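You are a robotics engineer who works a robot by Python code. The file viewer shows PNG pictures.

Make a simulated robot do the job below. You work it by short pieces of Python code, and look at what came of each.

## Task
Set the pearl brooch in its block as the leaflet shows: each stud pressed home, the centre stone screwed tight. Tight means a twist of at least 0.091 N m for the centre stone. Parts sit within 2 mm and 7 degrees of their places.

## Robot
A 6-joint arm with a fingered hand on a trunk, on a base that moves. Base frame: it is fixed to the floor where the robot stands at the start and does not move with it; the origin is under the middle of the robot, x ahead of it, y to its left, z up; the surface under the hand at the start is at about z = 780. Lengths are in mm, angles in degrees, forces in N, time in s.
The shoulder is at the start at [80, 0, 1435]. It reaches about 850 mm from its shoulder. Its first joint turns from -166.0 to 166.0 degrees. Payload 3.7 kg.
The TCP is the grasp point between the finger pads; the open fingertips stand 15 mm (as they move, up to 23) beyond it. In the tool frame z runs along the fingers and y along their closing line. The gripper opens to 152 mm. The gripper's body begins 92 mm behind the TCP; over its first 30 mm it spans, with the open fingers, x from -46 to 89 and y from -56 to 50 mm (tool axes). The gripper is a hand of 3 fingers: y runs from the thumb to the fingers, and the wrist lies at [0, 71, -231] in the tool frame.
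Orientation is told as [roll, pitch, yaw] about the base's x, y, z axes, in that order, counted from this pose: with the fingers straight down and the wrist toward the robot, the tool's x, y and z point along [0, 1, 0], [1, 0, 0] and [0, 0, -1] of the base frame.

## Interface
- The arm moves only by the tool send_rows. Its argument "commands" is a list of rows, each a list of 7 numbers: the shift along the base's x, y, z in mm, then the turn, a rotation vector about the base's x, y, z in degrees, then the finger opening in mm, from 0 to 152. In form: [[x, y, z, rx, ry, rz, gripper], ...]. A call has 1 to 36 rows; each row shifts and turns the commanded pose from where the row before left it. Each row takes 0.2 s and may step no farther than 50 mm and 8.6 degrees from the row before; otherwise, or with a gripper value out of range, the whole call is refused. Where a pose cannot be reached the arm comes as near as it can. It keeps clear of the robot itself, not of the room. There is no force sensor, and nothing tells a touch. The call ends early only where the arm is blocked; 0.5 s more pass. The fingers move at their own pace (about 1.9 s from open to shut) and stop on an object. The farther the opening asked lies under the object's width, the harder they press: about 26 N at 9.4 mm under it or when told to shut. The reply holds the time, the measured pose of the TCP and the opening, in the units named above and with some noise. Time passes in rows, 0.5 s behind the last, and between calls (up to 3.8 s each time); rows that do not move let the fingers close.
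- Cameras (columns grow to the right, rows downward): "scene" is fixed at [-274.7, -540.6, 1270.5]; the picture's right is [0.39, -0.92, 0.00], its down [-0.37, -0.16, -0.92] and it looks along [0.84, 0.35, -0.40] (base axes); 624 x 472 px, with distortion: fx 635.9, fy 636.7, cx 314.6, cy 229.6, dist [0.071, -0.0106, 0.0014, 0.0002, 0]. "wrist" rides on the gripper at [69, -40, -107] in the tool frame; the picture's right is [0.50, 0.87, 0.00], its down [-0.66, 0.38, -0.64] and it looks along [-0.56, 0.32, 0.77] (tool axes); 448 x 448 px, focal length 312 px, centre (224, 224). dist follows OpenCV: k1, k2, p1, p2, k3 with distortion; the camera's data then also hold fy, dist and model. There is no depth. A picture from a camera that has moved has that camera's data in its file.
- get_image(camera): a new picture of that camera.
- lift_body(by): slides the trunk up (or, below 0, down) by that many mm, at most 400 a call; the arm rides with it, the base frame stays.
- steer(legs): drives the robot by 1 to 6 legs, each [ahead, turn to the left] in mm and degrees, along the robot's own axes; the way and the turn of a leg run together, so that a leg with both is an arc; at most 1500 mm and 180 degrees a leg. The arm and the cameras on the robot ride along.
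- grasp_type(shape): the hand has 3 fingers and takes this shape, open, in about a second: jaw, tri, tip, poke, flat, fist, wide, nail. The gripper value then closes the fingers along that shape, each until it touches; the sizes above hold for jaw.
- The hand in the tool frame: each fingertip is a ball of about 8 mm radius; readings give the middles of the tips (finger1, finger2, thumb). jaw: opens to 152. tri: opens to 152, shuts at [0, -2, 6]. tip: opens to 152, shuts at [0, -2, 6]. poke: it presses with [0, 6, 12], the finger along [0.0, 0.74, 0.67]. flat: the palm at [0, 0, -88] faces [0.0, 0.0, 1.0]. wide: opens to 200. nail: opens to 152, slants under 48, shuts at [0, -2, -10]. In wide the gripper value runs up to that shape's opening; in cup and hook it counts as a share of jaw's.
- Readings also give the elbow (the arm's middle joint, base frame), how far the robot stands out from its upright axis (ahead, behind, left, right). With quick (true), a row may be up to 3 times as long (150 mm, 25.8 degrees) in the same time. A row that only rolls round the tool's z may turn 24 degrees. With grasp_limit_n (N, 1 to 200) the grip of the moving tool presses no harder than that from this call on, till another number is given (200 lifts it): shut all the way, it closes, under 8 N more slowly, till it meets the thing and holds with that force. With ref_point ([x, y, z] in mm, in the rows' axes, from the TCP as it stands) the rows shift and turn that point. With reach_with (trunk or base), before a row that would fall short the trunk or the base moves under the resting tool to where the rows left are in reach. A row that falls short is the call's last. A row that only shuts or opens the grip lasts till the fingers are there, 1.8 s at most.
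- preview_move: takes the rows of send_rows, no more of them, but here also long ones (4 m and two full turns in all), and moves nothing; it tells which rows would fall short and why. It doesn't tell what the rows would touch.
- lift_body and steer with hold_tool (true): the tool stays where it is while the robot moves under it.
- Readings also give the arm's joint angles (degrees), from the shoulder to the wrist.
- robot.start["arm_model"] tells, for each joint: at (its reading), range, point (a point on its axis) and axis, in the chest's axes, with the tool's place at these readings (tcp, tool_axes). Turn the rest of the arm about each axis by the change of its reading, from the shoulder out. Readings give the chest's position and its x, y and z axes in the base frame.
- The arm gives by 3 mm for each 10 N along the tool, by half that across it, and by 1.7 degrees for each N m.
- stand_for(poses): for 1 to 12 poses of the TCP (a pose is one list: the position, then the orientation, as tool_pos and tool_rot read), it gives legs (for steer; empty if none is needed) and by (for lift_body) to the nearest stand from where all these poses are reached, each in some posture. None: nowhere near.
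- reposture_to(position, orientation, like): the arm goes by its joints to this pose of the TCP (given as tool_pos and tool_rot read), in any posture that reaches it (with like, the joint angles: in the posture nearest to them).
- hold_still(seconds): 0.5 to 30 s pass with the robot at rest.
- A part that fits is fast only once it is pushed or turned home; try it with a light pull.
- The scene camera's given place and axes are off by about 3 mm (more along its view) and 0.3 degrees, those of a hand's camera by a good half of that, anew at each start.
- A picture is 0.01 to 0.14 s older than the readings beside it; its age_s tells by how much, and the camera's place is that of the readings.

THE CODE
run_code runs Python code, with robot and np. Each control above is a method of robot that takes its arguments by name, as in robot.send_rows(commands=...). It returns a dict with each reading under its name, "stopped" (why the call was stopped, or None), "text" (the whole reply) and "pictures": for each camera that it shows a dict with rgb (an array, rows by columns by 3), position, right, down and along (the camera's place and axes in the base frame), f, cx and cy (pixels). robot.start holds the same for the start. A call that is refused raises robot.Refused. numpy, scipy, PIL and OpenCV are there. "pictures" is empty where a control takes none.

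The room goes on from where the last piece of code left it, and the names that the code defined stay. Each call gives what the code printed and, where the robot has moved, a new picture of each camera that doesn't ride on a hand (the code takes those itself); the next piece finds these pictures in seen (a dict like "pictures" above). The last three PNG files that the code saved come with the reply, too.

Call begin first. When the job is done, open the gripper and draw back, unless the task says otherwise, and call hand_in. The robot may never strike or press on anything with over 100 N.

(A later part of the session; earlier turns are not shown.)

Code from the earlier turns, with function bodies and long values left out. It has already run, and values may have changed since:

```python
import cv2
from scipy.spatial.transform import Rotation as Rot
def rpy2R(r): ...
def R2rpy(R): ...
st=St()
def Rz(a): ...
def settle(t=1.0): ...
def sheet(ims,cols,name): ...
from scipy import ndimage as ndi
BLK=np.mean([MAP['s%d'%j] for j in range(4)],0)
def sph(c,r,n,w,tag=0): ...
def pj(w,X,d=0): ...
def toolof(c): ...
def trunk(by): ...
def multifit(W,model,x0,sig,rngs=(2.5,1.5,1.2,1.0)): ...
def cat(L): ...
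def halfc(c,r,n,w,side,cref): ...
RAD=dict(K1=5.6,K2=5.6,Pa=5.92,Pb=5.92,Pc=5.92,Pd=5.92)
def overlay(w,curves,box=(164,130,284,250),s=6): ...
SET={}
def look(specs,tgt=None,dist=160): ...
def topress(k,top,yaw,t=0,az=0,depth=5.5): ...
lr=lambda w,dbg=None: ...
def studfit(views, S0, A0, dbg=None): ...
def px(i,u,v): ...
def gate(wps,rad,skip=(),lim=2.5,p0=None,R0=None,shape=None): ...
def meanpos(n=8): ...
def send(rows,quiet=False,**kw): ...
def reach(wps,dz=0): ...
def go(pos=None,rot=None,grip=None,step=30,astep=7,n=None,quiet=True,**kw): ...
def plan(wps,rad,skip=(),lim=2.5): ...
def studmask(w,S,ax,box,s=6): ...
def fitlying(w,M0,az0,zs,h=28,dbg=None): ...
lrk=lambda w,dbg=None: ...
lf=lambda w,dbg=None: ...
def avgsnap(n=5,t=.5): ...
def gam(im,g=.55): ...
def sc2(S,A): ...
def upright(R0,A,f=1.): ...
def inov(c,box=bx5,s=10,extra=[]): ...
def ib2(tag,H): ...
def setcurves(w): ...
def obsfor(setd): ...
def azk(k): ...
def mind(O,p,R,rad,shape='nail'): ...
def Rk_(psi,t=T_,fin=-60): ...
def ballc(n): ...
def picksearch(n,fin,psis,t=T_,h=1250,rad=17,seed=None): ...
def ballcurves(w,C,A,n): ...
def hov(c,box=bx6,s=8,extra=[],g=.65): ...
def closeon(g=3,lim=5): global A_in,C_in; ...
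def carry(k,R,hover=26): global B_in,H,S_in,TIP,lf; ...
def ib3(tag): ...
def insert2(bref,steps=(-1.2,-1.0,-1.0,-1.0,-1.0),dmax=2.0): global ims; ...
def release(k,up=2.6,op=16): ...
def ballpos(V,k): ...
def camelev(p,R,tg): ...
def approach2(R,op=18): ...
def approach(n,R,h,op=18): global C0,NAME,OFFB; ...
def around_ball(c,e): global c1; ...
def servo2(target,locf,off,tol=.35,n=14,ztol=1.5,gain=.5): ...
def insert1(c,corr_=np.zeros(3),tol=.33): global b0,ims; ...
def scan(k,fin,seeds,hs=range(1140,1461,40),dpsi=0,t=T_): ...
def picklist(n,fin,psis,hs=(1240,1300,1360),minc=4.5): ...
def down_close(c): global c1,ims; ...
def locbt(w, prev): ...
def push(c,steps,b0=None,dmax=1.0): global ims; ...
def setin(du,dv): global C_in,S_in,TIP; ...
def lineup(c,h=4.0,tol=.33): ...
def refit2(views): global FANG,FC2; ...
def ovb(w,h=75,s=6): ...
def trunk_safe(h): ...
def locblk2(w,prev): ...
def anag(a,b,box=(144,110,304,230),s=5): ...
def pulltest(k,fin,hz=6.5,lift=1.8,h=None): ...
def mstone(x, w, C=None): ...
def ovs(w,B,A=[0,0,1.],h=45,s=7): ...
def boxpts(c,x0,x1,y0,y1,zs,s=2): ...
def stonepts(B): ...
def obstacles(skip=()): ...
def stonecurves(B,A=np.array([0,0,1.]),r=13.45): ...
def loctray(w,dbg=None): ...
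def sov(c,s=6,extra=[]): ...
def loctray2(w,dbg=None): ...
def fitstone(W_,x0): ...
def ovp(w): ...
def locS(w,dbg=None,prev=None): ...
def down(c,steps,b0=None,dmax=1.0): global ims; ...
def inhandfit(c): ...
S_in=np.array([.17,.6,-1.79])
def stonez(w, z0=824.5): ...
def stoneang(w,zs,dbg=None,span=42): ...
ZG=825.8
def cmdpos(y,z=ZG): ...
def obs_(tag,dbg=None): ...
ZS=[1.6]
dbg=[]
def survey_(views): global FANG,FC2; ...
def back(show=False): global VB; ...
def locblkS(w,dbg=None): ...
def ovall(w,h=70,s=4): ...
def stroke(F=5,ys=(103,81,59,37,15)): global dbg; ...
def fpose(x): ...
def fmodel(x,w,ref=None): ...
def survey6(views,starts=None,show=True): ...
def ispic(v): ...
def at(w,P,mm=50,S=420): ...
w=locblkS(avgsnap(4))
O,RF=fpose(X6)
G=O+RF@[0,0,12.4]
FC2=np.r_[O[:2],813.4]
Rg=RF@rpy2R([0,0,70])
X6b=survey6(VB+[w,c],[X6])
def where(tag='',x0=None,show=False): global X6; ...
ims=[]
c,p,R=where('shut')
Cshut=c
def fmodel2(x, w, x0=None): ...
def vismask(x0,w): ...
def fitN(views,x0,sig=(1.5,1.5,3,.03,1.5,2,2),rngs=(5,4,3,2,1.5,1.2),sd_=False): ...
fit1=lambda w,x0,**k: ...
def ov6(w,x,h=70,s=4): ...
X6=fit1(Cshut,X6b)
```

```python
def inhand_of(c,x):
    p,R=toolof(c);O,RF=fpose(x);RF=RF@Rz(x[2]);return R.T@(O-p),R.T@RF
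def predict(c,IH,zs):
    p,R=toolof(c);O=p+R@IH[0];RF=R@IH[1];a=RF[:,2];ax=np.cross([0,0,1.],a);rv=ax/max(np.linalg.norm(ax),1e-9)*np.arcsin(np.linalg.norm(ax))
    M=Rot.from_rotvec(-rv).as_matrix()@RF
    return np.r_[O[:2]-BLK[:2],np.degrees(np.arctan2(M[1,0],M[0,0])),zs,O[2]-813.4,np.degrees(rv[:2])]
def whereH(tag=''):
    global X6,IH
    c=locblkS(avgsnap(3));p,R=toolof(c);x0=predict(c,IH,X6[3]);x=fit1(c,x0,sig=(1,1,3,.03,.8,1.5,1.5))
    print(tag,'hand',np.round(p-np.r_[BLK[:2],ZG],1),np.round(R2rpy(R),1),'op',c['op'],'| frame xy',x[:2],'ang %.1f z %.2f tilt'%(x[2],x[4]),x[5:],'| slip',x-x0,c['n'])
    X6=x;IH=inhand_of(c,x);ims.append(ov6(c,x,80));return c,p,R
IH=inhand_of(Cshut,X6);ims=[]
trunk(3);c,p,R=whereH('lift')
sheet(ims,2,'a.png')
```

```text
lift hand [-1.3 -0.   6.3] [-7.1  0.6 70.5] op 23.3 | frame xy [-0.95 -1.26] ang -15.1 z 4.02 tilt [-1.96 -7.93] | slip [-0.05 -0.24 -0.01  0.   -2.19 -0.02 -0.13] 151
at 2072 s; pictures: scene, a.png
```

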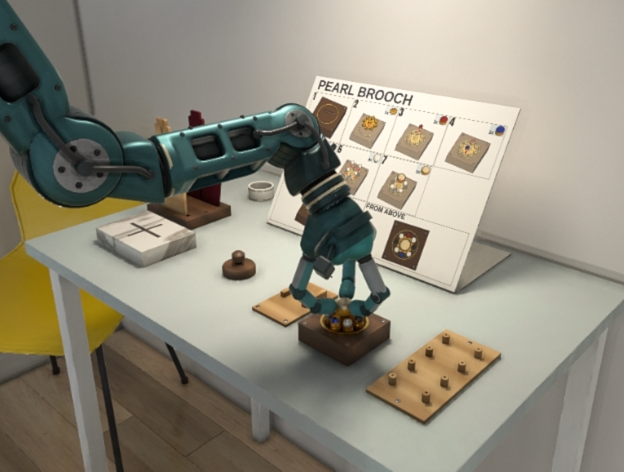

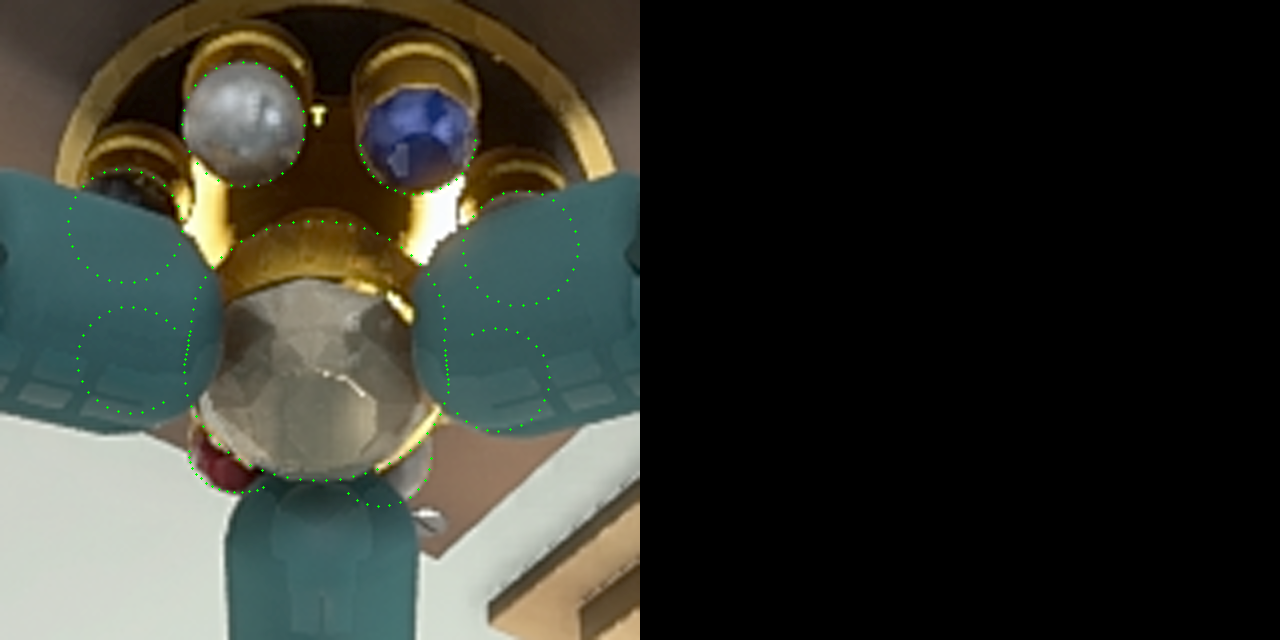

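```python
print(S_in)
trunk(2);c,p,R=whereH('lift')
sheet(ims,2,'a.png')
```

```text
[ 0.17  0.6  -1.79]
lift hand [-1.8 -0.4  8.2] [-7.   0.5 70.5] op 22.9 | frame xy [-1.47 -1.23] ang -14.9 z 4.94 tilt [ 0.03 -8.79] | slip [ 0.    0.34  0.29  0.01 -0.97  1.88 -0.87] 155
at 2073 s; pictures: scene, a.png
```

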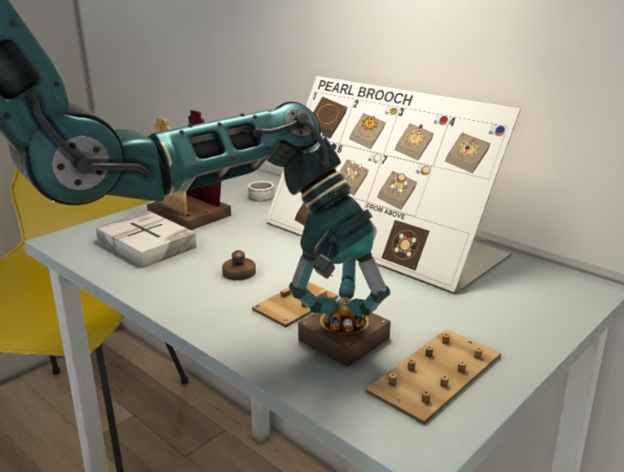

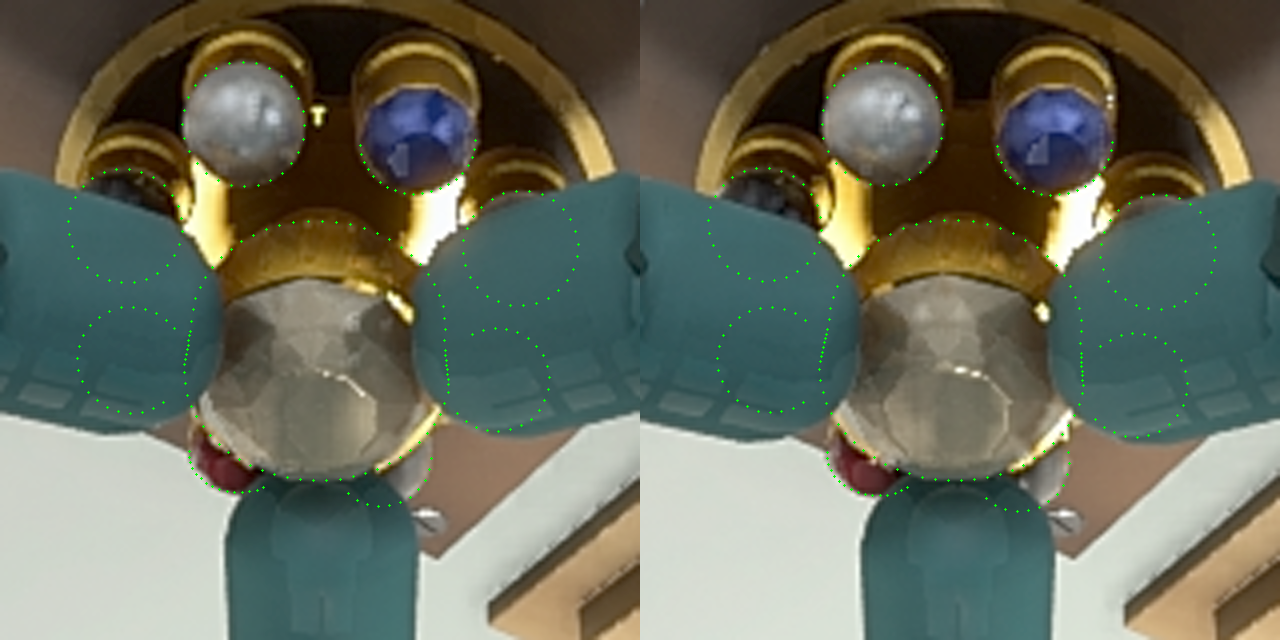

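```python
def moveframe(c,x,xt,frac=1.,n=4):
    p,R=toolof(c);O,RF=fpose(x);RF=RF@Rz(x[2]);O2,RF2=fpose(xt);RF2=RF2@Rz(xt[2])
    D=Rot.from_rotvec(Rot.from_matrix(RF2@RF.T).as_rotvec()*frac).as_matrix();O2=O+(O2-O)*frac
    d=(O2+D@(p-O))-p;print('move',d,Rot.from_matrix(D).as_rotvec(degrees=True))
    go(st.pos+d,D@st.R,n=n)
XT6=np.array([-.2,.2,-19.85,X6[3],5.3,0,0]);ims=[]
moveframe(c,X6,XT6,.5);c,p,R=whereH('half')
moveframe(c,X6,XT6,1.);c,p,R=whereH('full')
sheet(ims,2,'a.png')
```

```text
move [1.87 0.66 0.16] [ 0.17  4.39 -2.48]
half hand [ 0.2 -0.4  8. ] [-3.   1.8 67.9] op 22.5 | frame xy [-1.   -1.31] ang -17.4 z 4.69 tilt [ 0.44 -4.64] | slip [-0.33 -0.16  0.16 -0.   -0.08  0.47 -0.09] 171
move [2.11 1.53 0.46] [-0.34  4.65 -2.45]
full hand [2.3 1.3 7.5] [ 1.   3.9 65.7] op 22.3 | frame xy [-0.3 -0. ] ang -19.9 z 3.78 tilt [-1.18  0.78] | slip [-0.18 -0.34 -0.15 -0.01 -0.53 -1.13  0.9 ] 194
at 2077 s; pictures: scene, a.png
```

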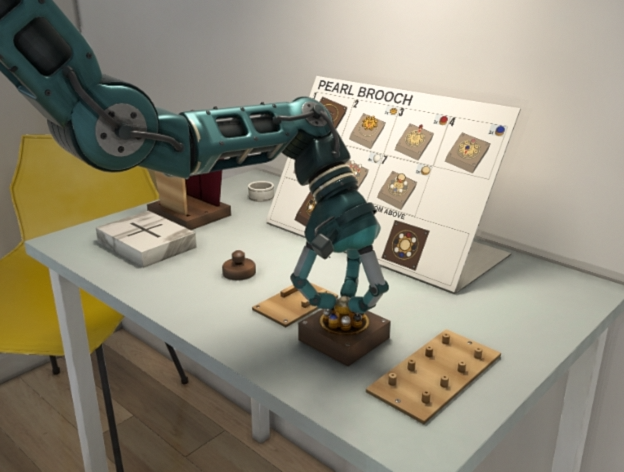

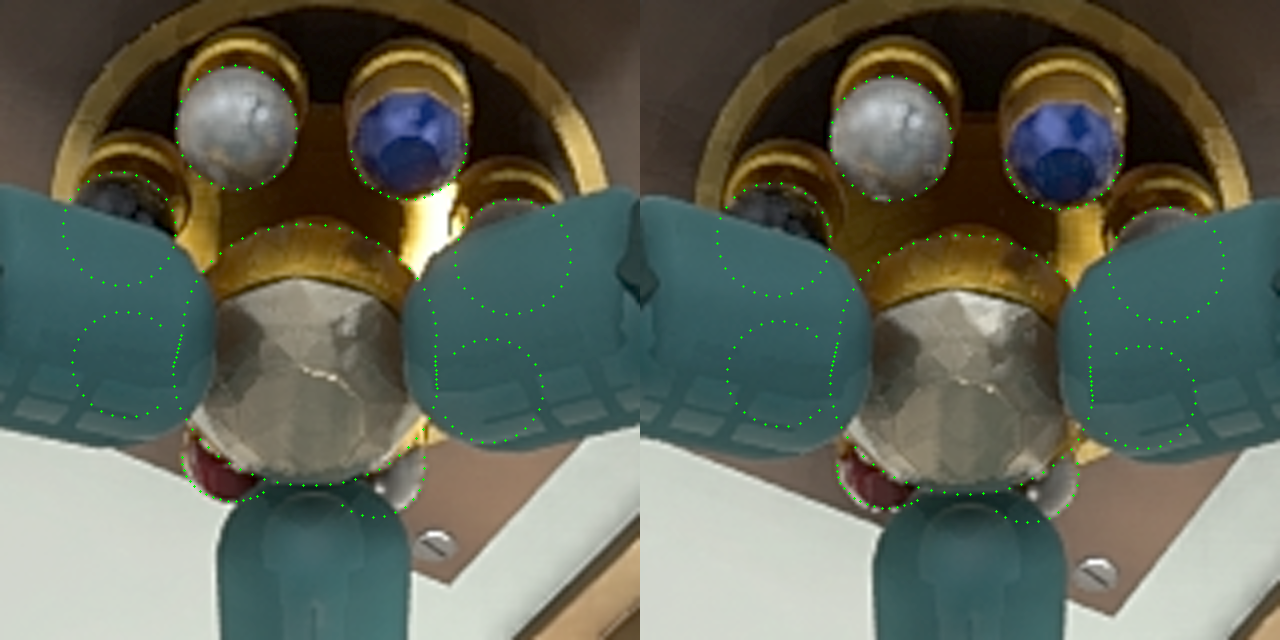

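```python
ims=[]
for d in (2,2,1.5):
    trunk(-d);c,p,R=whereH('lower')
sheet(ims,3,'a.png')
```

```text
lower hand [2.2 1.4 5.3] [ 1.   4.  65.7] op 22.6 | frame xy [-0.52 -0.08] ang -20.0 z 1.75 tilt [-1.62  0.95] | slip [-0.12 -0.12  0.01 -0.    0.14 -0.38  0.21] 189
lower hand [2.2 1.2 4.1] [ 1.1  3.9 65.7] op 22.6 | frame xy [-0.28 -0.11] ang -19.9 z 0.49 tilt [-1.38  0.49] | slip [ 0.21  0.08  0.07 -0.01 -0.03  0.1  -0.52] 185
lower hand [2.3 1.  3.1] [ 1.   4.  65.7] op 23.1 | frame xy [ 0.08 -0.09] ang -19.6 z -0.38 tilt [ 0.32 -0.2 ] | slip [ 0.27  0.28  0.21 -0.    0.06  1.83 -0.69] 191
at 2081 s; pictures: scene, a.png
```

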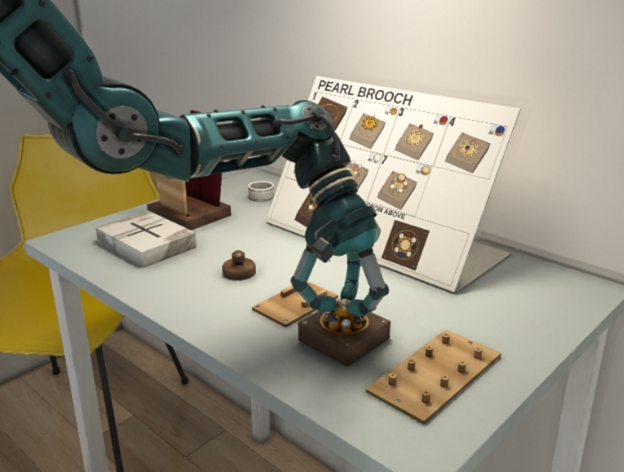

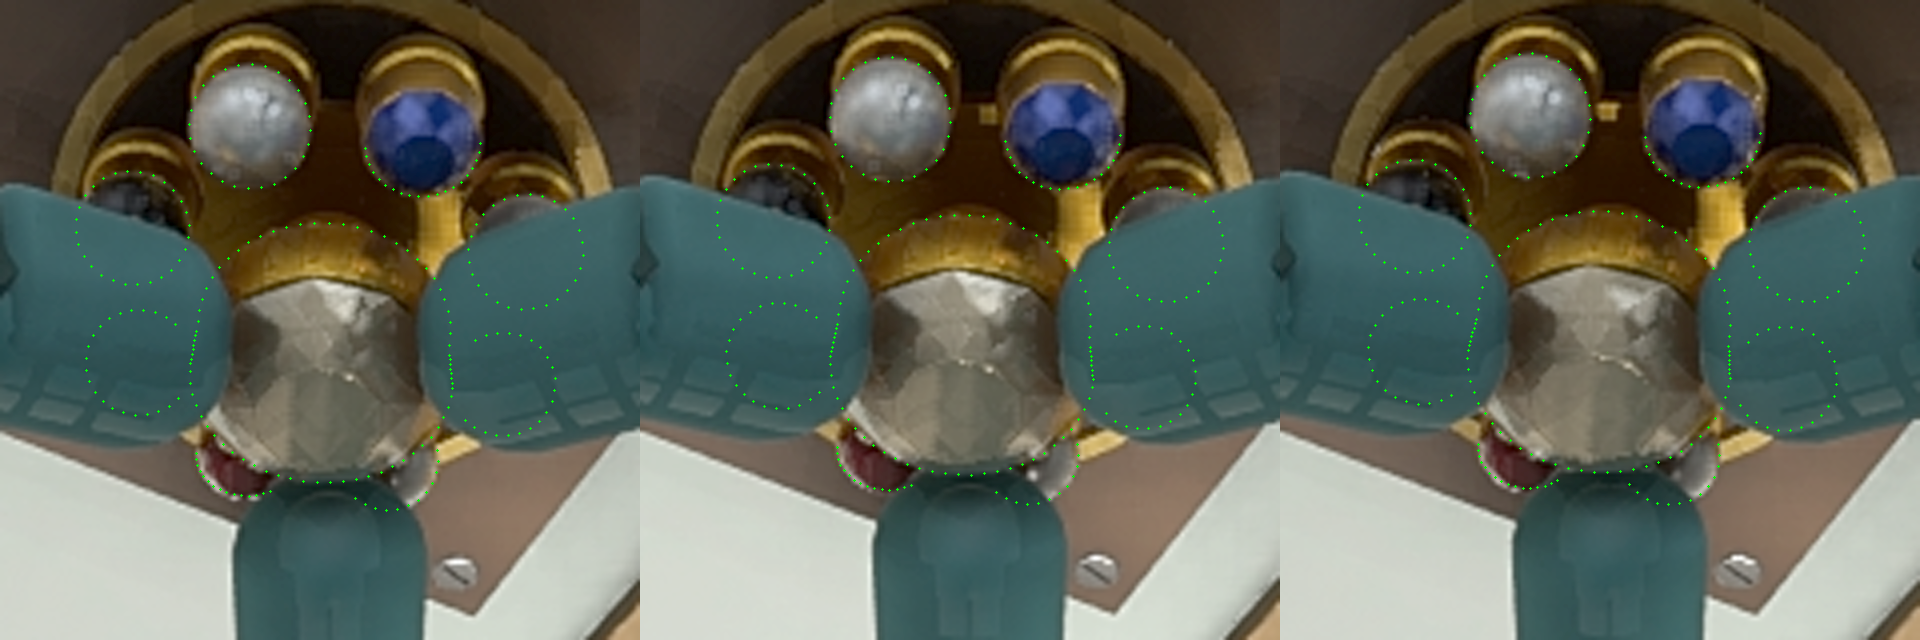

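```python
def tipr(c):
    p,R=toolof(c);T=np.array([p+R@t for t in c['tips']]);return np.linalg.norm(T[:,:2]-FC2[:2],axis=1)
def look1(tag='',n=3):
    c=locblkS(avgsnap(n));p,R=toolof(c);print(tag,'hand',np.round(p-np.r_[FC2[:2],ZG],1),np.round(R2rpy(R),1),'op',c['op'],'tipr',tipr(c),'true-cmd',p-st.pos);return c,p,R
FC2=np.r_[BLK[:2]+X6[:2],813.4];FANG=X6[2]
go(grip=38,n=6);c,p,R=look1('open');assert tipr(c).min()>23.5
go(st.pos+[0,0,12],n=3);c,p,R=look1('up')
st.pos=p.copy();st.R=R.copy()
go(np.r_[FC2[:2],ZG+26],[0,0,70]);print(st.last['chest position'])
trunk(-13);c,p,R=look1('level')
print(st.last['chest position'])
```

```text
open hand [2.2 1.2 2.6] [ 1.1  4.  65.7] op 37.1 tipr [26.11 30.54 24.08] true-cmd [-0.39 -0.47 -0.21]
up hand [ 2.3  1.1 13.2] [ 1.   3.9 65.7] op 37.1 tipr [26.02 30.55 24.16] true-cmd [-0.36 -0.55 -1.57]
[0.4, -0.4, 1396.9]
level hand [-1.   1.2 15.4] [ 0.2  0.4 70.2] op 37.1 tipr [27.68 27.   25.99] true-cmd [-0.97  1.15  2.35]
[0.4, 0.3, 1384.1]
at 2087 s; pictures: scene
```

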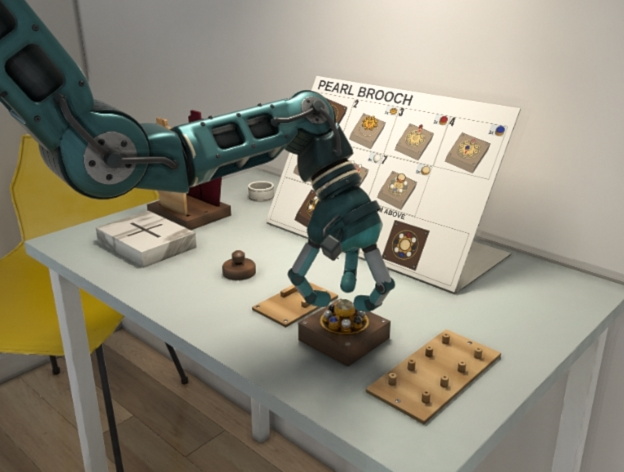

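```python
for y in (15,70,125):
    for z in (ZG,ZG+14): print(y,z,reach([(np.r_[FC2[:2],z],rpy2R([0,0,y]))])[:2])
OFF={}
def hoverviews(ys=(15,70,125),z=14):
    V=[]
    for y in ys:
        go(np.r_[FC2[:2],ZG+z]-offs(y),[0,0,y],astep=8);c,p,R=look1('hover');OFF[y]=p-st.pos;V.append(c)
    return V
def offs(y):
    if not OFF: return np.array([-1,1.1,1.5])
    k=sorted(OFF);return np.array([np.interp(y,k,[OFF[q][i] for q in k]) for i in range(3)])
def surveyN(V):
    global X6,FC2,FANG
    x0=np.r_[FC2[:2]-BLK[:2],FANG,ZS[0],0,0,0]
    X6,sd=fitN(V,x0,sig=(1.5,1.5,3,1,1.5,2,2),sd_=True);print('SURVEY xy',X6[:2],'ang %.2f stone z %.2f frame z %.2f tilt'%tuple(X6[2:5]),X6[5:],sd)
    FC2=np.r_[BLK[:2]+X6[:2],813.4];FANG=X6[2];ZS[0]=X6[3];print('phase',[stoneang(w,ZS[0]+X6[4])[:2] for w in V])
ZS[0]=.8
VB=hoverviews();surveyN(VB);print(OFF)
sheet([ov6(w,X6) for w in VB],3,'a.png')
```

```text
15 825.8 (np.float64(7.425744970247636e-12), np.float64(38.59494702637671))
15 839.8 (np.float64(1.0301871256819764e-10), np.float64(44.62381254050343))
70 825.8 (np.float64(1.2413918044824593e-12), np.float64(67.7429028880785))
70 839.8 (np.float64(2.1336625067300015e-12), np.float64(71.17063682655375))
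125 825.8 (np.float64(8.023953595092051e-12), np.float64(71.4))
125 839.8 (np.float64(8.617707464843349e-12), np.float64(71.4))
hover hand [-0.2 -0.7 14.9] [ 0.3  0.3 15.1] op 37.1 tipr [25.45 28.06 27.13] true-cmd [-1.21  0.43  2.36]
hover hand [-1.3  0.3 14.7] [ 0.5  0.4 70.1] op 37.1 tipr [27.25 26.59 26.84] true-cmd [-2.47  0.78  3.09]
hover hand [ 0.9  1.3 13.5] [  0.4   0.4 125.2] op 37.1 tipr [25.18 29.27 26.24] true-cmd [-1.62  2.06  2.58]
SURVEY xy [-0.33 -0.1 ] ang -19.53 stone z 0.82 frame z 0.32 tilt [0.15 0.04] [0.03 0.03 0.06 0.07 0.04 0.14 0.12]
phase [(np.float64(10.25), np.float64(0.63)), (np.float64(10.0), np.float64(1.05)), (np.float64(10.75), np.float64(0.28))]
{15: array([-1.21,  0.43,  2.36]), 70: array([-2.47,  0.78,  3.09]), 125: array([-1.62,  2.06,  2.58])}
at 2094 s; pictures: scene, a.png
```

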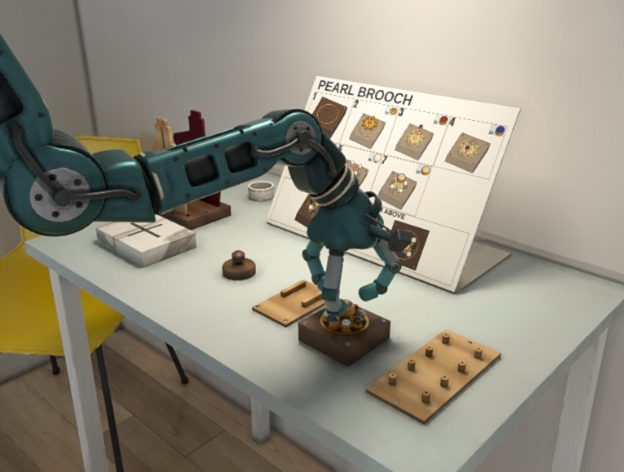

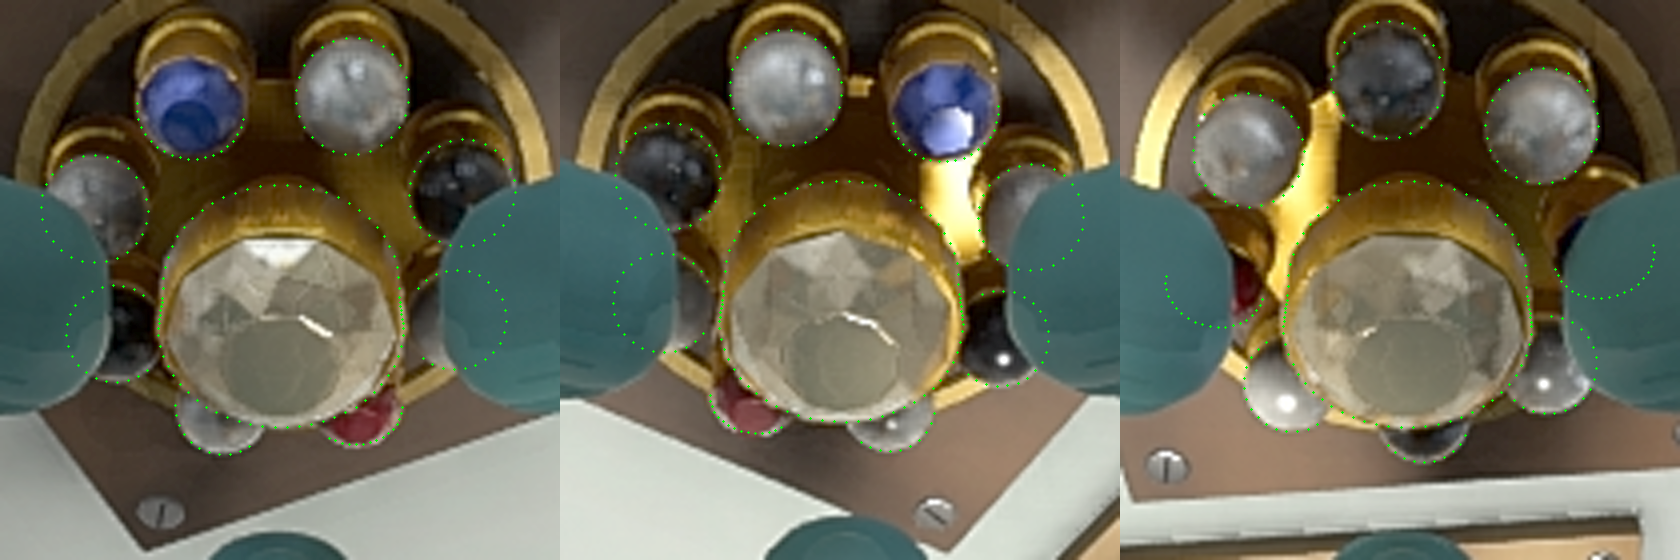

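```python
CEN=BLK[:2]+np.array([-.2,.1])
def cp(y,z): return np.r_[CEN,z]-offs(y)
def obs2(tag):
    global X6
    c=locblkS(avgsnap(3));p,R=toolof(c);y=R2rpy(R)[2]
    x=fit1(c,np.r_[FC2[:2]-BLK[:2],FANG,ZS[0],.2,0,0],sig=(1,1,3,.3,.4,1,1))
    global FC2_;old=FC2.copy();FC2[:2]=BLK[:2]+x[:2];ph=stoneang(c,x[3]+x[4],dbg,span=30 if c['op']<29 else 42);FC2[:]=old
    print(tag,'yaw %.1f'%y,'hand',np.round(p-np.r_[CEN,ZG],1),'op',c['op'],'| frame',np.round(x[:2],1),'ang %.1f z %.1f tilt'%(x[2],x[4]),np.round(x[5:],1),'| phase',ph[0],ph[1],'rel %.1f'%((ph[0]-y)%36))
    ims.append(ov6(c,x,70,3));return c,p,R,x,ph[0]
def grab(y0=125,F=5,z=ZG-.3):
    global dbg,ims
    dbg=[];ims=[]
    go(cp(y0,ZG+14),[0,0,y0]);c,p,R=look1('over');assert tipr(c).min()>23.5
    go(cp(y0,z),n=3);c,p,R=look1('down');assert np.hypot(*(p[:2]-CEN))<2 and abs(p[2]-z)<1.5
    go(grip=14,n=6,grasp_limit_n=F);settle(.6);return obs2('shut')
def turn(ys,z=ZG-.3):
    for y in ys:
        go(cp(y,z),[0,0,y],astep=4.4);o=obs2('turn')
        assert np.hypot(*o[3][5:])<3.5 and np.hypot(*(o[1][:2]-CEN))<2.5,'check'
    return o
def letgo():
    global VB
    go(grip=38,n=6);c,p,R=look1('open');assert tipr(c).min()>23.5
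    go(st.pos+[0,0,14],n=3);VB=hoverviews();surveyN(VB)
grab();turn((103,81,59,37,15));letgo()
sheet(ims,3,'a.png')
```

```text
over hand [ 0.1  0.7 14.4] [  0.4   0.4 125.2] op 37.1 tipr [26.03 28.39 26.22] true-cmd [-1.69  2.54  2.93]
down hand [ 0.4 -0.   0. ] [  0.3   0.4 125.2] op 37.1 tipr [25.73 27.91 26.99] true-cmd [-1.32  1.86  2.9 ]
shut yaw 125.2 hand [0.3 0.  1. ] op 25.2 | frame [-0.2 -0.7] ang -19.4 z 0.5 tilt [-0.3  0.6] | phase 8.0 0.32 rel 26.8
turn yaw 103.4 hand [ 0.9 -0.4  1.2] op 25.2 | frame [-0.1 -1.3] ang -20.8 z 0.3 tilt [-0.8  1.3] | phase 25.0 0.16 rel 29.6
turn yaw 81.1 hand [ 0.9 -0.1  1.7] op 25.1 | frame [-0.6 -0.7] ang -20.9 z 0.4 tilt [-0.5  2. ] | phase 4.25 0.37 rel 31.1
turn yaw 59.3 hand [1.1 0.5 1.2] op 25.4 | frame [0.1 0.3] ang -22.0 z 0.1 tilt [-0.5 -0.3] | phase 17.5 0.46 rel 30.2
turn yaw 36.9 hand [1.1 0.3 1.7] op 24.6 | frame [0.  0.3] ang -21.8 z 0.1 tilt [-0.  0.] | phase 32.25 0.23 rel 31.3
turn yaw 15.3 hand [1.  0.  1.4] op 25.2 | frame [0.2 0.3] ang -21.8 z -0.1 tilt [ 0.3 -0.3] | phase 13.25 0.4 rel 33.9
open hand [1.  0.1 0.6] [-0.1  0.5 15.4] op 37.6 tipr [29.06 27.61 25.57] true-cmd [-0.3   0.36  3.22]
hover hand [ 1.4  0.7 14.3] [-0.   0.5 15.4] op 37.6 tipr [29.64 27.52 25.13] true-cmd [0.15 1.08 2.61]
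hover hand [ 2.1  1.6 13.9] [ 0.   0.1 70. ] op 37.6 tipr [28.64 28.94 24.47] true-cmd [-0.38  2.41  3.01]
hover hand [ 1.2 -0.5 14.6] [  0.2   0.3 125.1] op 37.7 tipr [27.43 26.78 27.74] true-cmd [-0.42  1.59  3.17]
SURVEY xy [0.   0.36] ang -21.87 stone z 0.59 frame z 0.21 tilt [0.1  0.07] [0.03 0.03 0.06 0.06 0.05 0.14 0.12]
phase [(np.float64(10.25), np.float64(0.28)), (np.float64(15.75), np.float64(0.77)), (np.float64(12.0), np.float64(0.15))]
at 2119 s; pictures: scene, a.png
```

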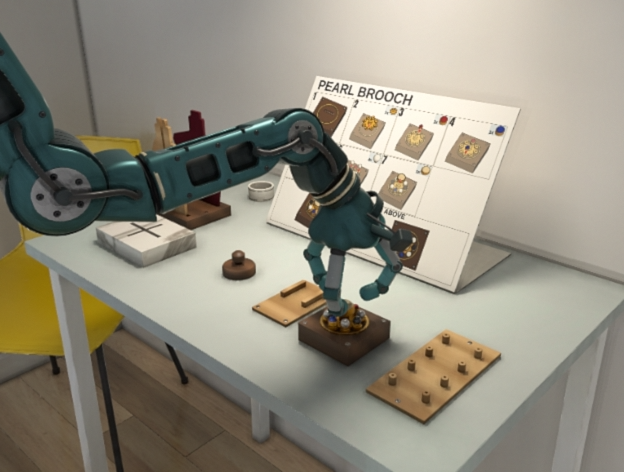

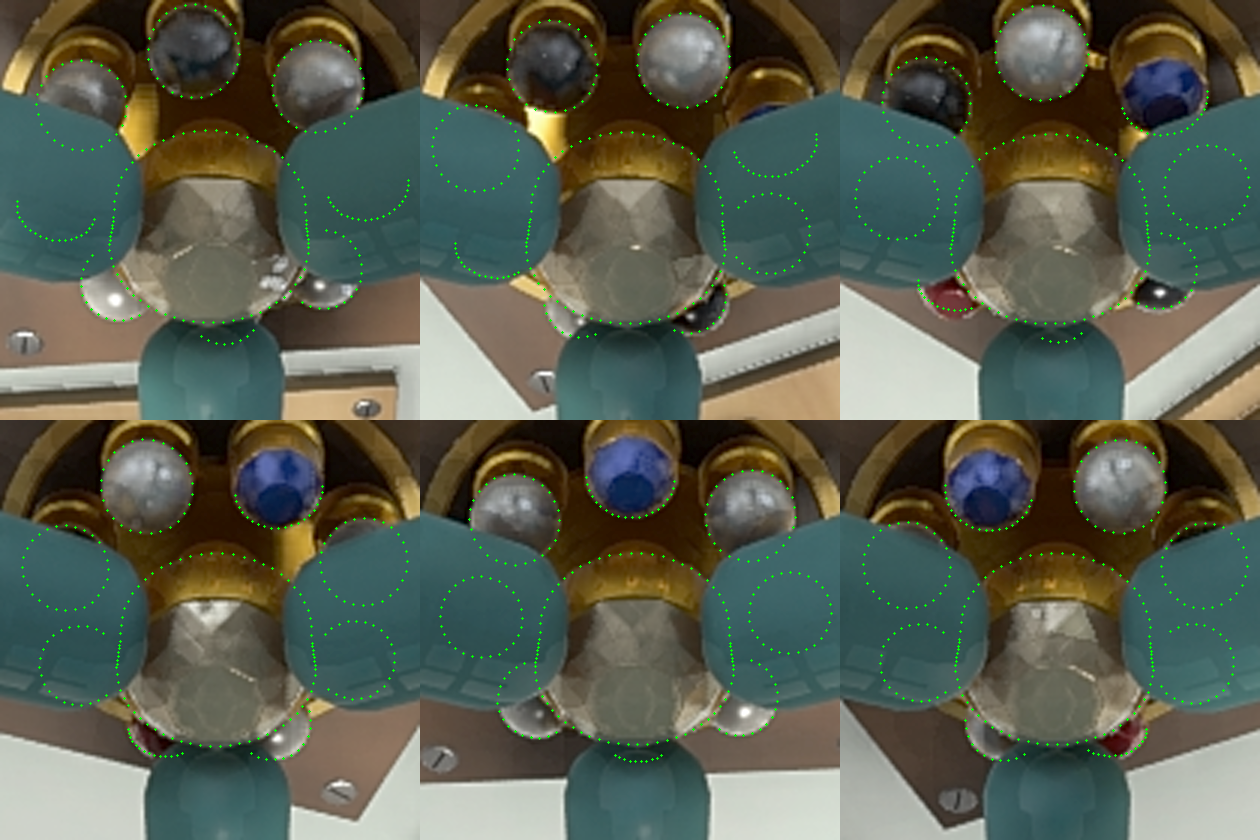

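```python
CEN=BLK[:2]+np.array([0,.3])
grab();turn((103,81,59,37,15));letgo()
sheet(ims,3,'a.png')
```

```text
over hand [ 0.6 -0.1 14.5] [  0.3   0.2 125.2] op 37.7 tipr [27.93 26.84 27.12] true-cmd [0.22 1.55 3.68]
down hand [-0.2 -0.9 -0.2] [  0.2   0.2 125.1] op 37.7 tipr [28.85 25.71 27.34] true-cmd [-0.6   0.71  3.3 ]
shut yaw 125.2 hand [-0.3 -0.2  0.4] op 25.0 | frame [-0.4 -0.5] ang -21.3 z 0.3 tilt [-0.2  0.6] | phase 14.25 0.51 rel 33.1
turn yaw 103.4 hand [-0.   0.1  1.4] op 24.8 | frame [-0.3 -0.7] ang -22.3 z 0.1 tilt [-0.7  0.9] | phase 28.25 0.38 rel 32.9
turn yaw 81.1 hand [-0.  -0.2  1.2] op 24.8 | frame [-0.3 -0.6] ang -22.2 z 0.2 tilt [-1.5  0.3] | phase 9.25 0.32 rel 0.2
turn yaw 58.9 hand [ 0.2 -0.4  1.3] op 24.8 | frame [-0.2 -0.5] ang -22.0 z 0.2 tilt [-0.8 -0.2] | phase 22.25 0.44 rel 35.3
turn yaw 37.0 hand [ 0.3 -0.5  1.1] op 25.0 | frame [-0.2 -0.3] ang -21.7 z 0.2 tilt [0.2 0.2] | phase 0.5 0.53 rel 35.5
turn yaw 14.9 hand [ 0.5 -0.6  0.7] op 25.4 | frame [ 0.1 -0.4] ang -21.8 z -0.2 tilt [ 0.3 -0.7] | phase 19.5 0.45 rel 4.6
open hand [ 0.3 -0.8 -1. ] [-0.   0.2 15. ] op 37.0 tipr [25.59 27.15 27.45] true-cmd [0.41 0.32 1.86]
hover hand [-0.7  0.  13.4] [-0.1  0.2 15.1] op 37.0 tipr [26.2  25.88 28.14] true-cmd [-0.55  1.1   2.  ]
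hover hand [ 0.3 -1.4 12.8] [ 0.3  0.4 69.8] op 37.0 tipr [25.03 26.74 28.65] true-cmd [-0.05  1.02  1.81]
hover hand [ 1.1 -1.5 13.3] [  0.2   0.3 125.3] op 37.0 tipr [25.49 25.71 29.29] true-cmd [0.64 0.08 2.48]
SURVEY xy [-0.22 -0.26] ang -21.78 stone z 0.28 frame z 0.13 tilt [0.04 0.26] [0.03 0.03 0.06 0.06 0.05 0.13 0.11]
phase [(np.float64(18.0), np.float64(0.29)), (np.float64(18.75), np.float64(0.69)), (np.float64(17.75), np.float64(0.41))]
at 2143 s; pictures: scene, a.png
```

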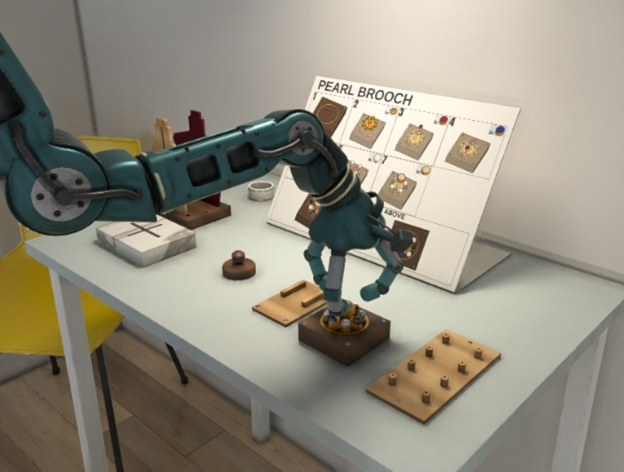

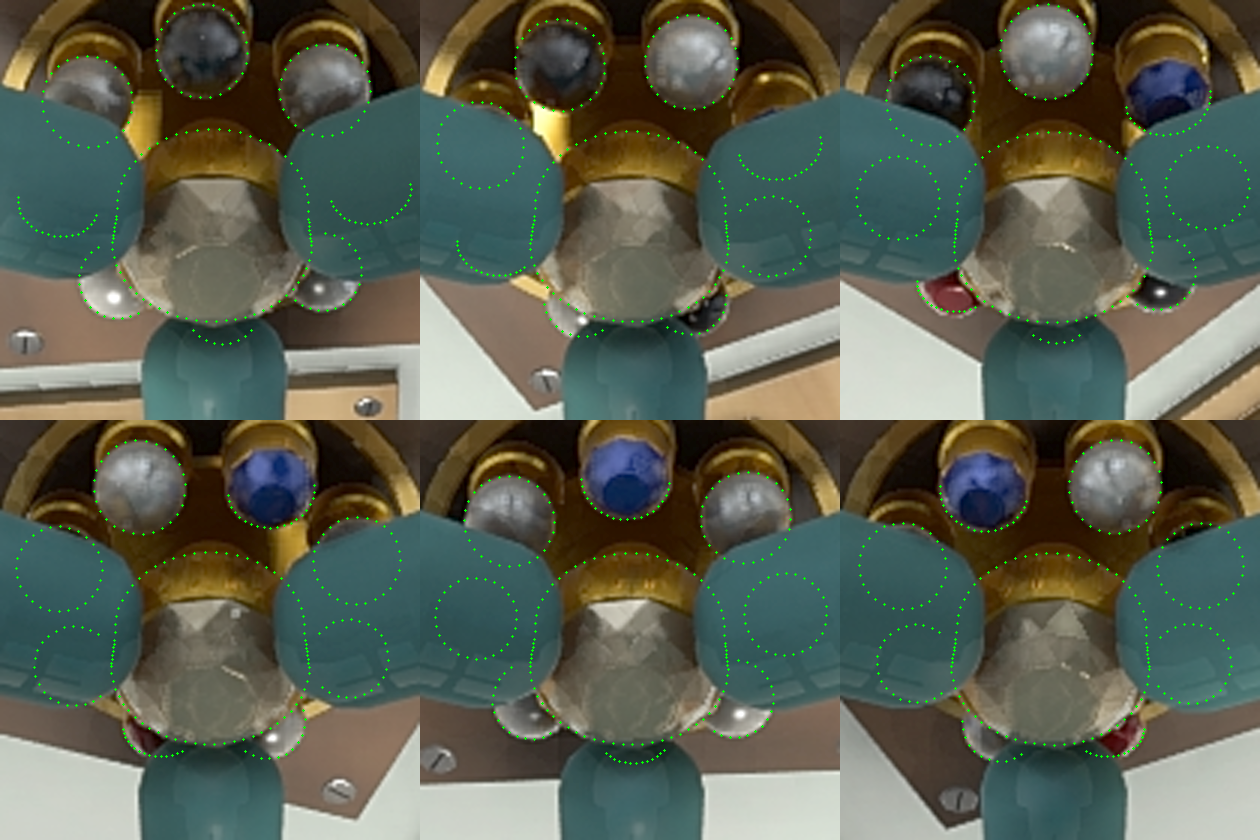

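```python
CEN=BLK[:2]+np.array([0,.1])
grab();o=turn((114,103,92,81,70))
sheet(ims,3,'a.png')
```

```text
over hand [-0.8  1.5 13.1] [  0.2   0.3 125.2] op 37.0 tipr [26.96 27.75 25.76] true-cmd [-0.38  1.22  1.62]
down hand [-0.6  1.  -0. ] [  0.2   0.3 125.2] op 37.0 tipr [26.82 27.37 26.24] true-cmd [-0.21  0.77  2.78]
shut yaw 125.2 hand [-0.8  0.8  1.1] op 25.0 | frame [-0.5  0.5] ang -19.9 z 0.4 tilt [-0.2  0.8] | phase 19.0 0.29 rel 1.8
turn yaw 114.3 hand [-0.4 -0.   1. ] op 24.7 | frame [-0.3 -0. ] ang -21.2 z 0.2 tilt [0.4 0.3] | phase 9.25 0.28 rel 2.9
turn yaw 103.4 hand [-0.4 -0.2  1.5] op 24.5 | frame [-0.3 -0.7] ang -22.2 z 0.1 tilt [-0.7  1.2] | phase 34.25 0.23 rel 2.9
turn yaw 92.0 hand [-0.6 -0.2  1.5] op 24.9 | frame [-0.6 -0.8] ang -22.1 z 0.7 tilt [-1.2  0.4] | phase 21.5 0.26 rel 1.5
turn yaw 81.3 hand [-0.5 -0.2  1.7] op 24.3 | frame [-0.6 -0.7] ang -22.1 z 0.4 tilt [-1.  1.] | phase 12.75 0.29 rel 3.5
turn yaw 70.3 hand [-0.4 -0.   1.5] op 24.6 | frame [-0.5 -0.5] ang -21.8 z 0.4 tilt [-1.5  0.3] | phase 2.0 0.34 rel 3.7
at 2156 s; pictures: scene, a.png
```

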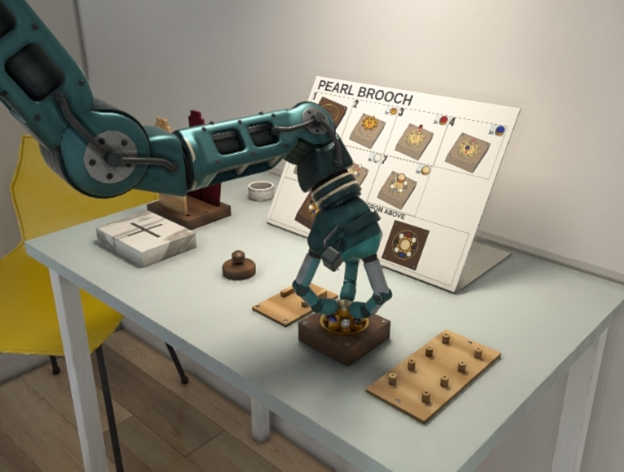

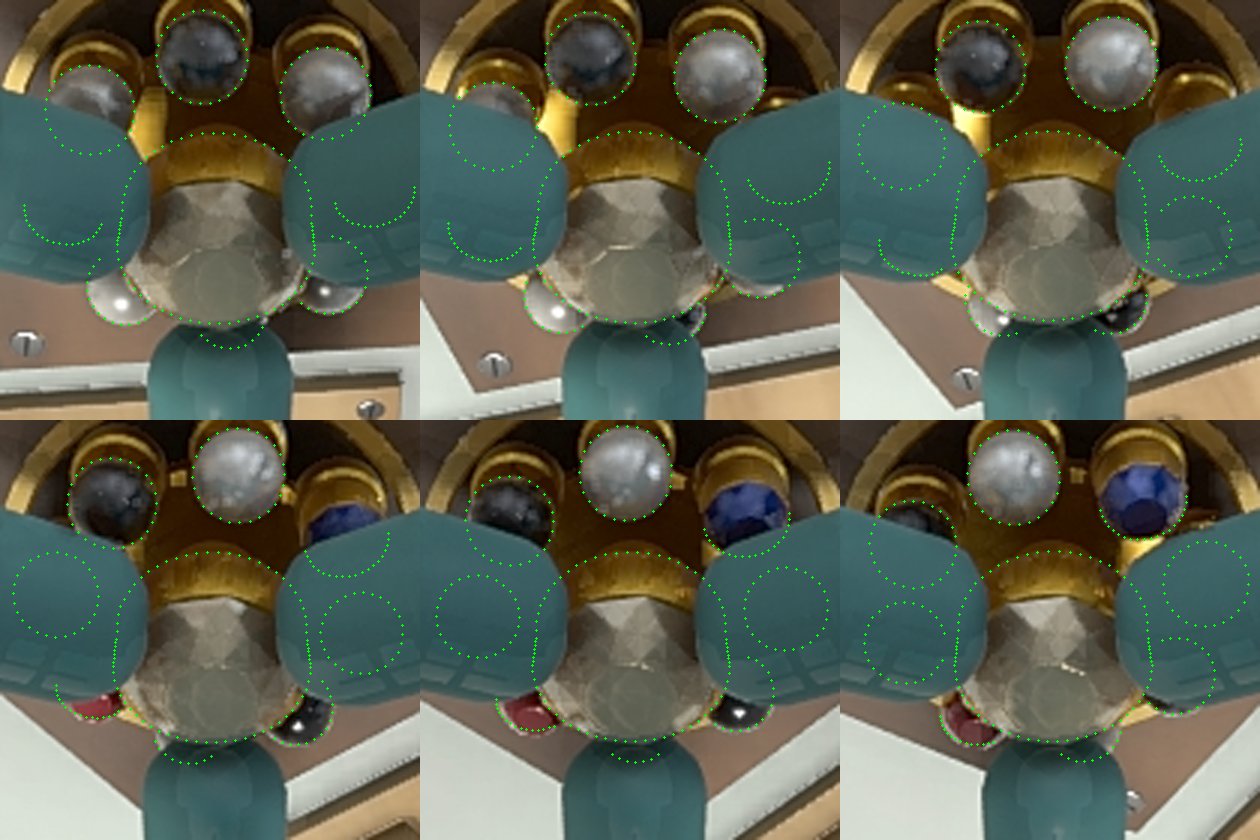

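```python
ims=[];o=turn((59,48,37,26,15))
sheet(ims,3,'a.png')
```

```text
turn yaw 59.0 hand [-0.3 -0.2  1.4] op 24.7 | frame [-0.2 -0.5] ang -22.0 z 0.2 tilt [-0.6 -0. ] | phase 25.0 0.41 rel 2.0
turn yaw 48.3 hand [-0.3 -0.1  1.5] op 24.1 | frame [-0.3 -0.3] ang -22.0 z 0.3 tilt [-0.1  0.3] | phase 15.5 0.51 rel 3.2
turn yaw 37.0 hand [-0.3 -0.1  1.5] op 24.1 | frame [ 0.1 -0.5] ang -21.9 z -0.4 tilt [-0.2 -0.4] | phase 3.75 0.39 rel 2.7
turn yaw 26.3 hand [-0.1 -0.3  1.6] op 24.1 | frame [-0.2 -0.3] ang -21.7 z 0.1 tilt [0.2 0.1] | phase 30.25 0.33 rel 4.0
turn yaw 15.1 hand [-0.1 -0.4  1.4] op 24.1 | frame [-0.2 -0.3] ang -21.6 z 0.1 tilt [ 0.4 -0.3] | phase 18.0 0.39 rel 2.9
at 2164 s; pictures: scene, a.png
```

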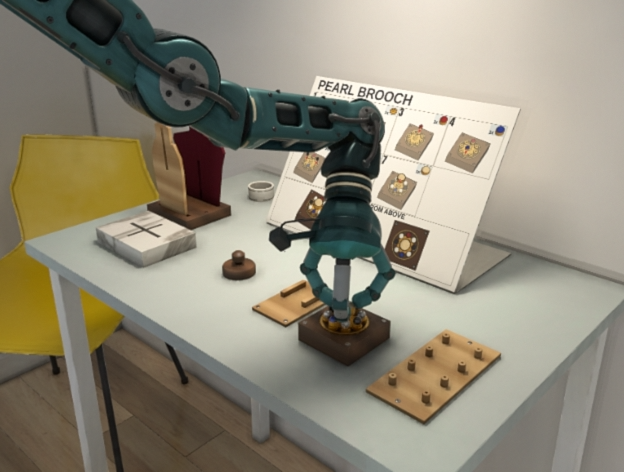

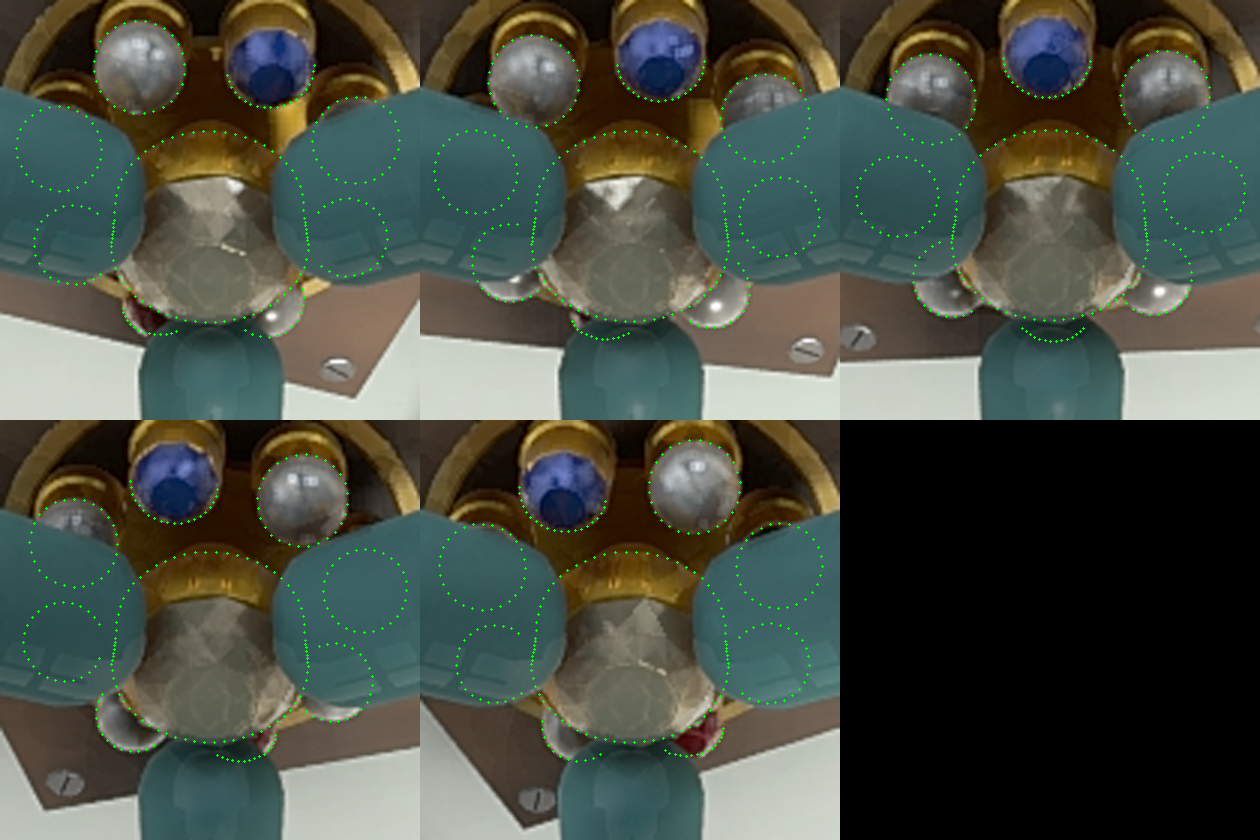

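```python
letgo()
def turn2(o,ys,z=ZG-.3,lag=7):
    y=R2rpy(o[2])[2];rel0=(o[4]-y)%36
    for y in ys:
        go(cp(y,z),[0,0,y],astep=3.7);o=obs2('turn');d=((o[4]-R2rpy(o[2])[2])-rel0+10)%36-10
        assert np.hypot(*o[3][5:])<3.5 and np.hypot(*(o[1][:2]-CEN))<2.5,'check'
        if d>lag: print('lags by',d);break
    return o
o=grab();o=turn2(o,range(114,14,-11))
sheet(ims,4,'a.png')
```

```text
open hand [-1.2 -1.8 -0.8] [ 0.1  0.5 15. ] op 37.6 tipr [25.65 27.74 29.22] true-cmd [-2.   -1.06  1.53]
hover hand [-0.1 -0.7 13.5] [ 0.   0.5 15. ] op 37.6 tipr [27.02 27.61 27.83] true-cmd [-0.68  0.43  1.46]
hover hand [-0.7 -0.7 14. ] [ 0.   0.6 70.1] op 37.6 tipr [27.69 26.42 28.35] true-cmd [-0.76  0.36  1.83]
hover hand [-2.2 -0.5 13.2] [ -0.1   0.7 125. ] op 37.6 tipr [29.94 25.89 26.69] true-cmd [-1.52 -0.41  1.65]
SURVEY xy [-0.58 -0.28] ang -20.87 stone z 0.08 frame z 0.25 tilt [-0.1   0.06] [0.03 0.03 0.06 0.06 0.05 0.13 0.11]
phase [(np.float64(19.0), np.float64(0.36)), (np.float64(20.25), np.float64(0.73)), (np.float64(19.25), np.float64(0.51))]
over hand [ 0.7  0.5 14. ] [  0.1   0.4 125.1] op 37.6 tipr [26.96 27.95 27.56] true-cmd [-1.42 -0.3   1.64]
down hand [ 0.9 -0.7  0.2] [  0.1   0.5 125. ] op 37.6 tipr [26.86 27.04 28.61] true-cmd [-1.18 -1.45  2.15]
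shut yaw 125.0 hand [ 0.1 -0.5  0.2] op 24.0 | frame [-0.2 -0.6] ang -20.9 z 0.3 tilt [-0.1  0.7] | phase 19.75 0.28 rel 2.8
turn yaw 114.3 hand [-0.3 -0.4  0.7] op 24.0 | frame [-0.1 -0.6] ang -21.0 z 0.3 tilt [0.2 0.6] | phase 9.75 0.41 rel 3.4
turn yaw 103.0 hand [-0.5  0.1  1. ] op 23.6 | frame [-0.5 -0.7] ang -22.1 z 0.0 tilt [-0.4  1.4] | phase 34.75 0.34 rel 3.8
turn yaw 92.2 hand [-0.3  0.5  1.4] op 23.6 | frame [-0.6 -0.7] ang -22.2 z 0.4 tilt [-1.   0.6] | phase 26.25 0.31 rel 6.0
turn yaw 81.2 hand [-0.4  0.5  1.5] op 23.6 | frame [-1.  -0.7] ang -21.3 z 0.4 tilt [-1.2  0.7] | phase 14.25 0.33 rel 5.0
turn yaw 70.2 hand [-0.2  0.1  1.5] op 24.1 | frame [-0.9 -0.5] ang -20.7 z 0.5 tilt [-1.5 -0.2] | phase 5.25 0.53 rel 7.0
turn yaw 59.2 hand [ 0.1 -0.3  1.6] op 23.7 | frame [-0.8 -0.4] ang -20.9 z 0.4 tilt [-0.7  0. ] | phase 30.0 0.33 rel 6.8
turn yaw 48.1 hand [ 0.1 -0.6  1.5] op 23.9 | frame [-0.7 -0.4] ang -20.7 z 0.2 tilt [-0.2  0.3] | phase 19.5 0.35 rel 7.4
turn yaw 37.0 hand [ 0.1 -0.9  1.3] op 23.9 | frame [-0.6 -0.4] ang -20.3 z -0.0 tilt [0.1 0. ] | phase 9.0 0.35 rel 8.0
turn yaw 26.0 hand [-0.  -1.1  1.3] op 23.9 | frame [-0.8 -0.3] ang -20.4 z 0.2 tilt [ 0.3 -0.1] | phase 35.25 0.46 rel 9.3
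turn yaw 15.0 hand [-0.  -1.5  1.2] op 23.9 | frame [-0.7 -0.4] ang -20.1 z 0.0 tilt [ 0.8 -0.4] | phase 22.25 0.42 rel 7.2
at 2195 s; pictures: scene, a.png
```

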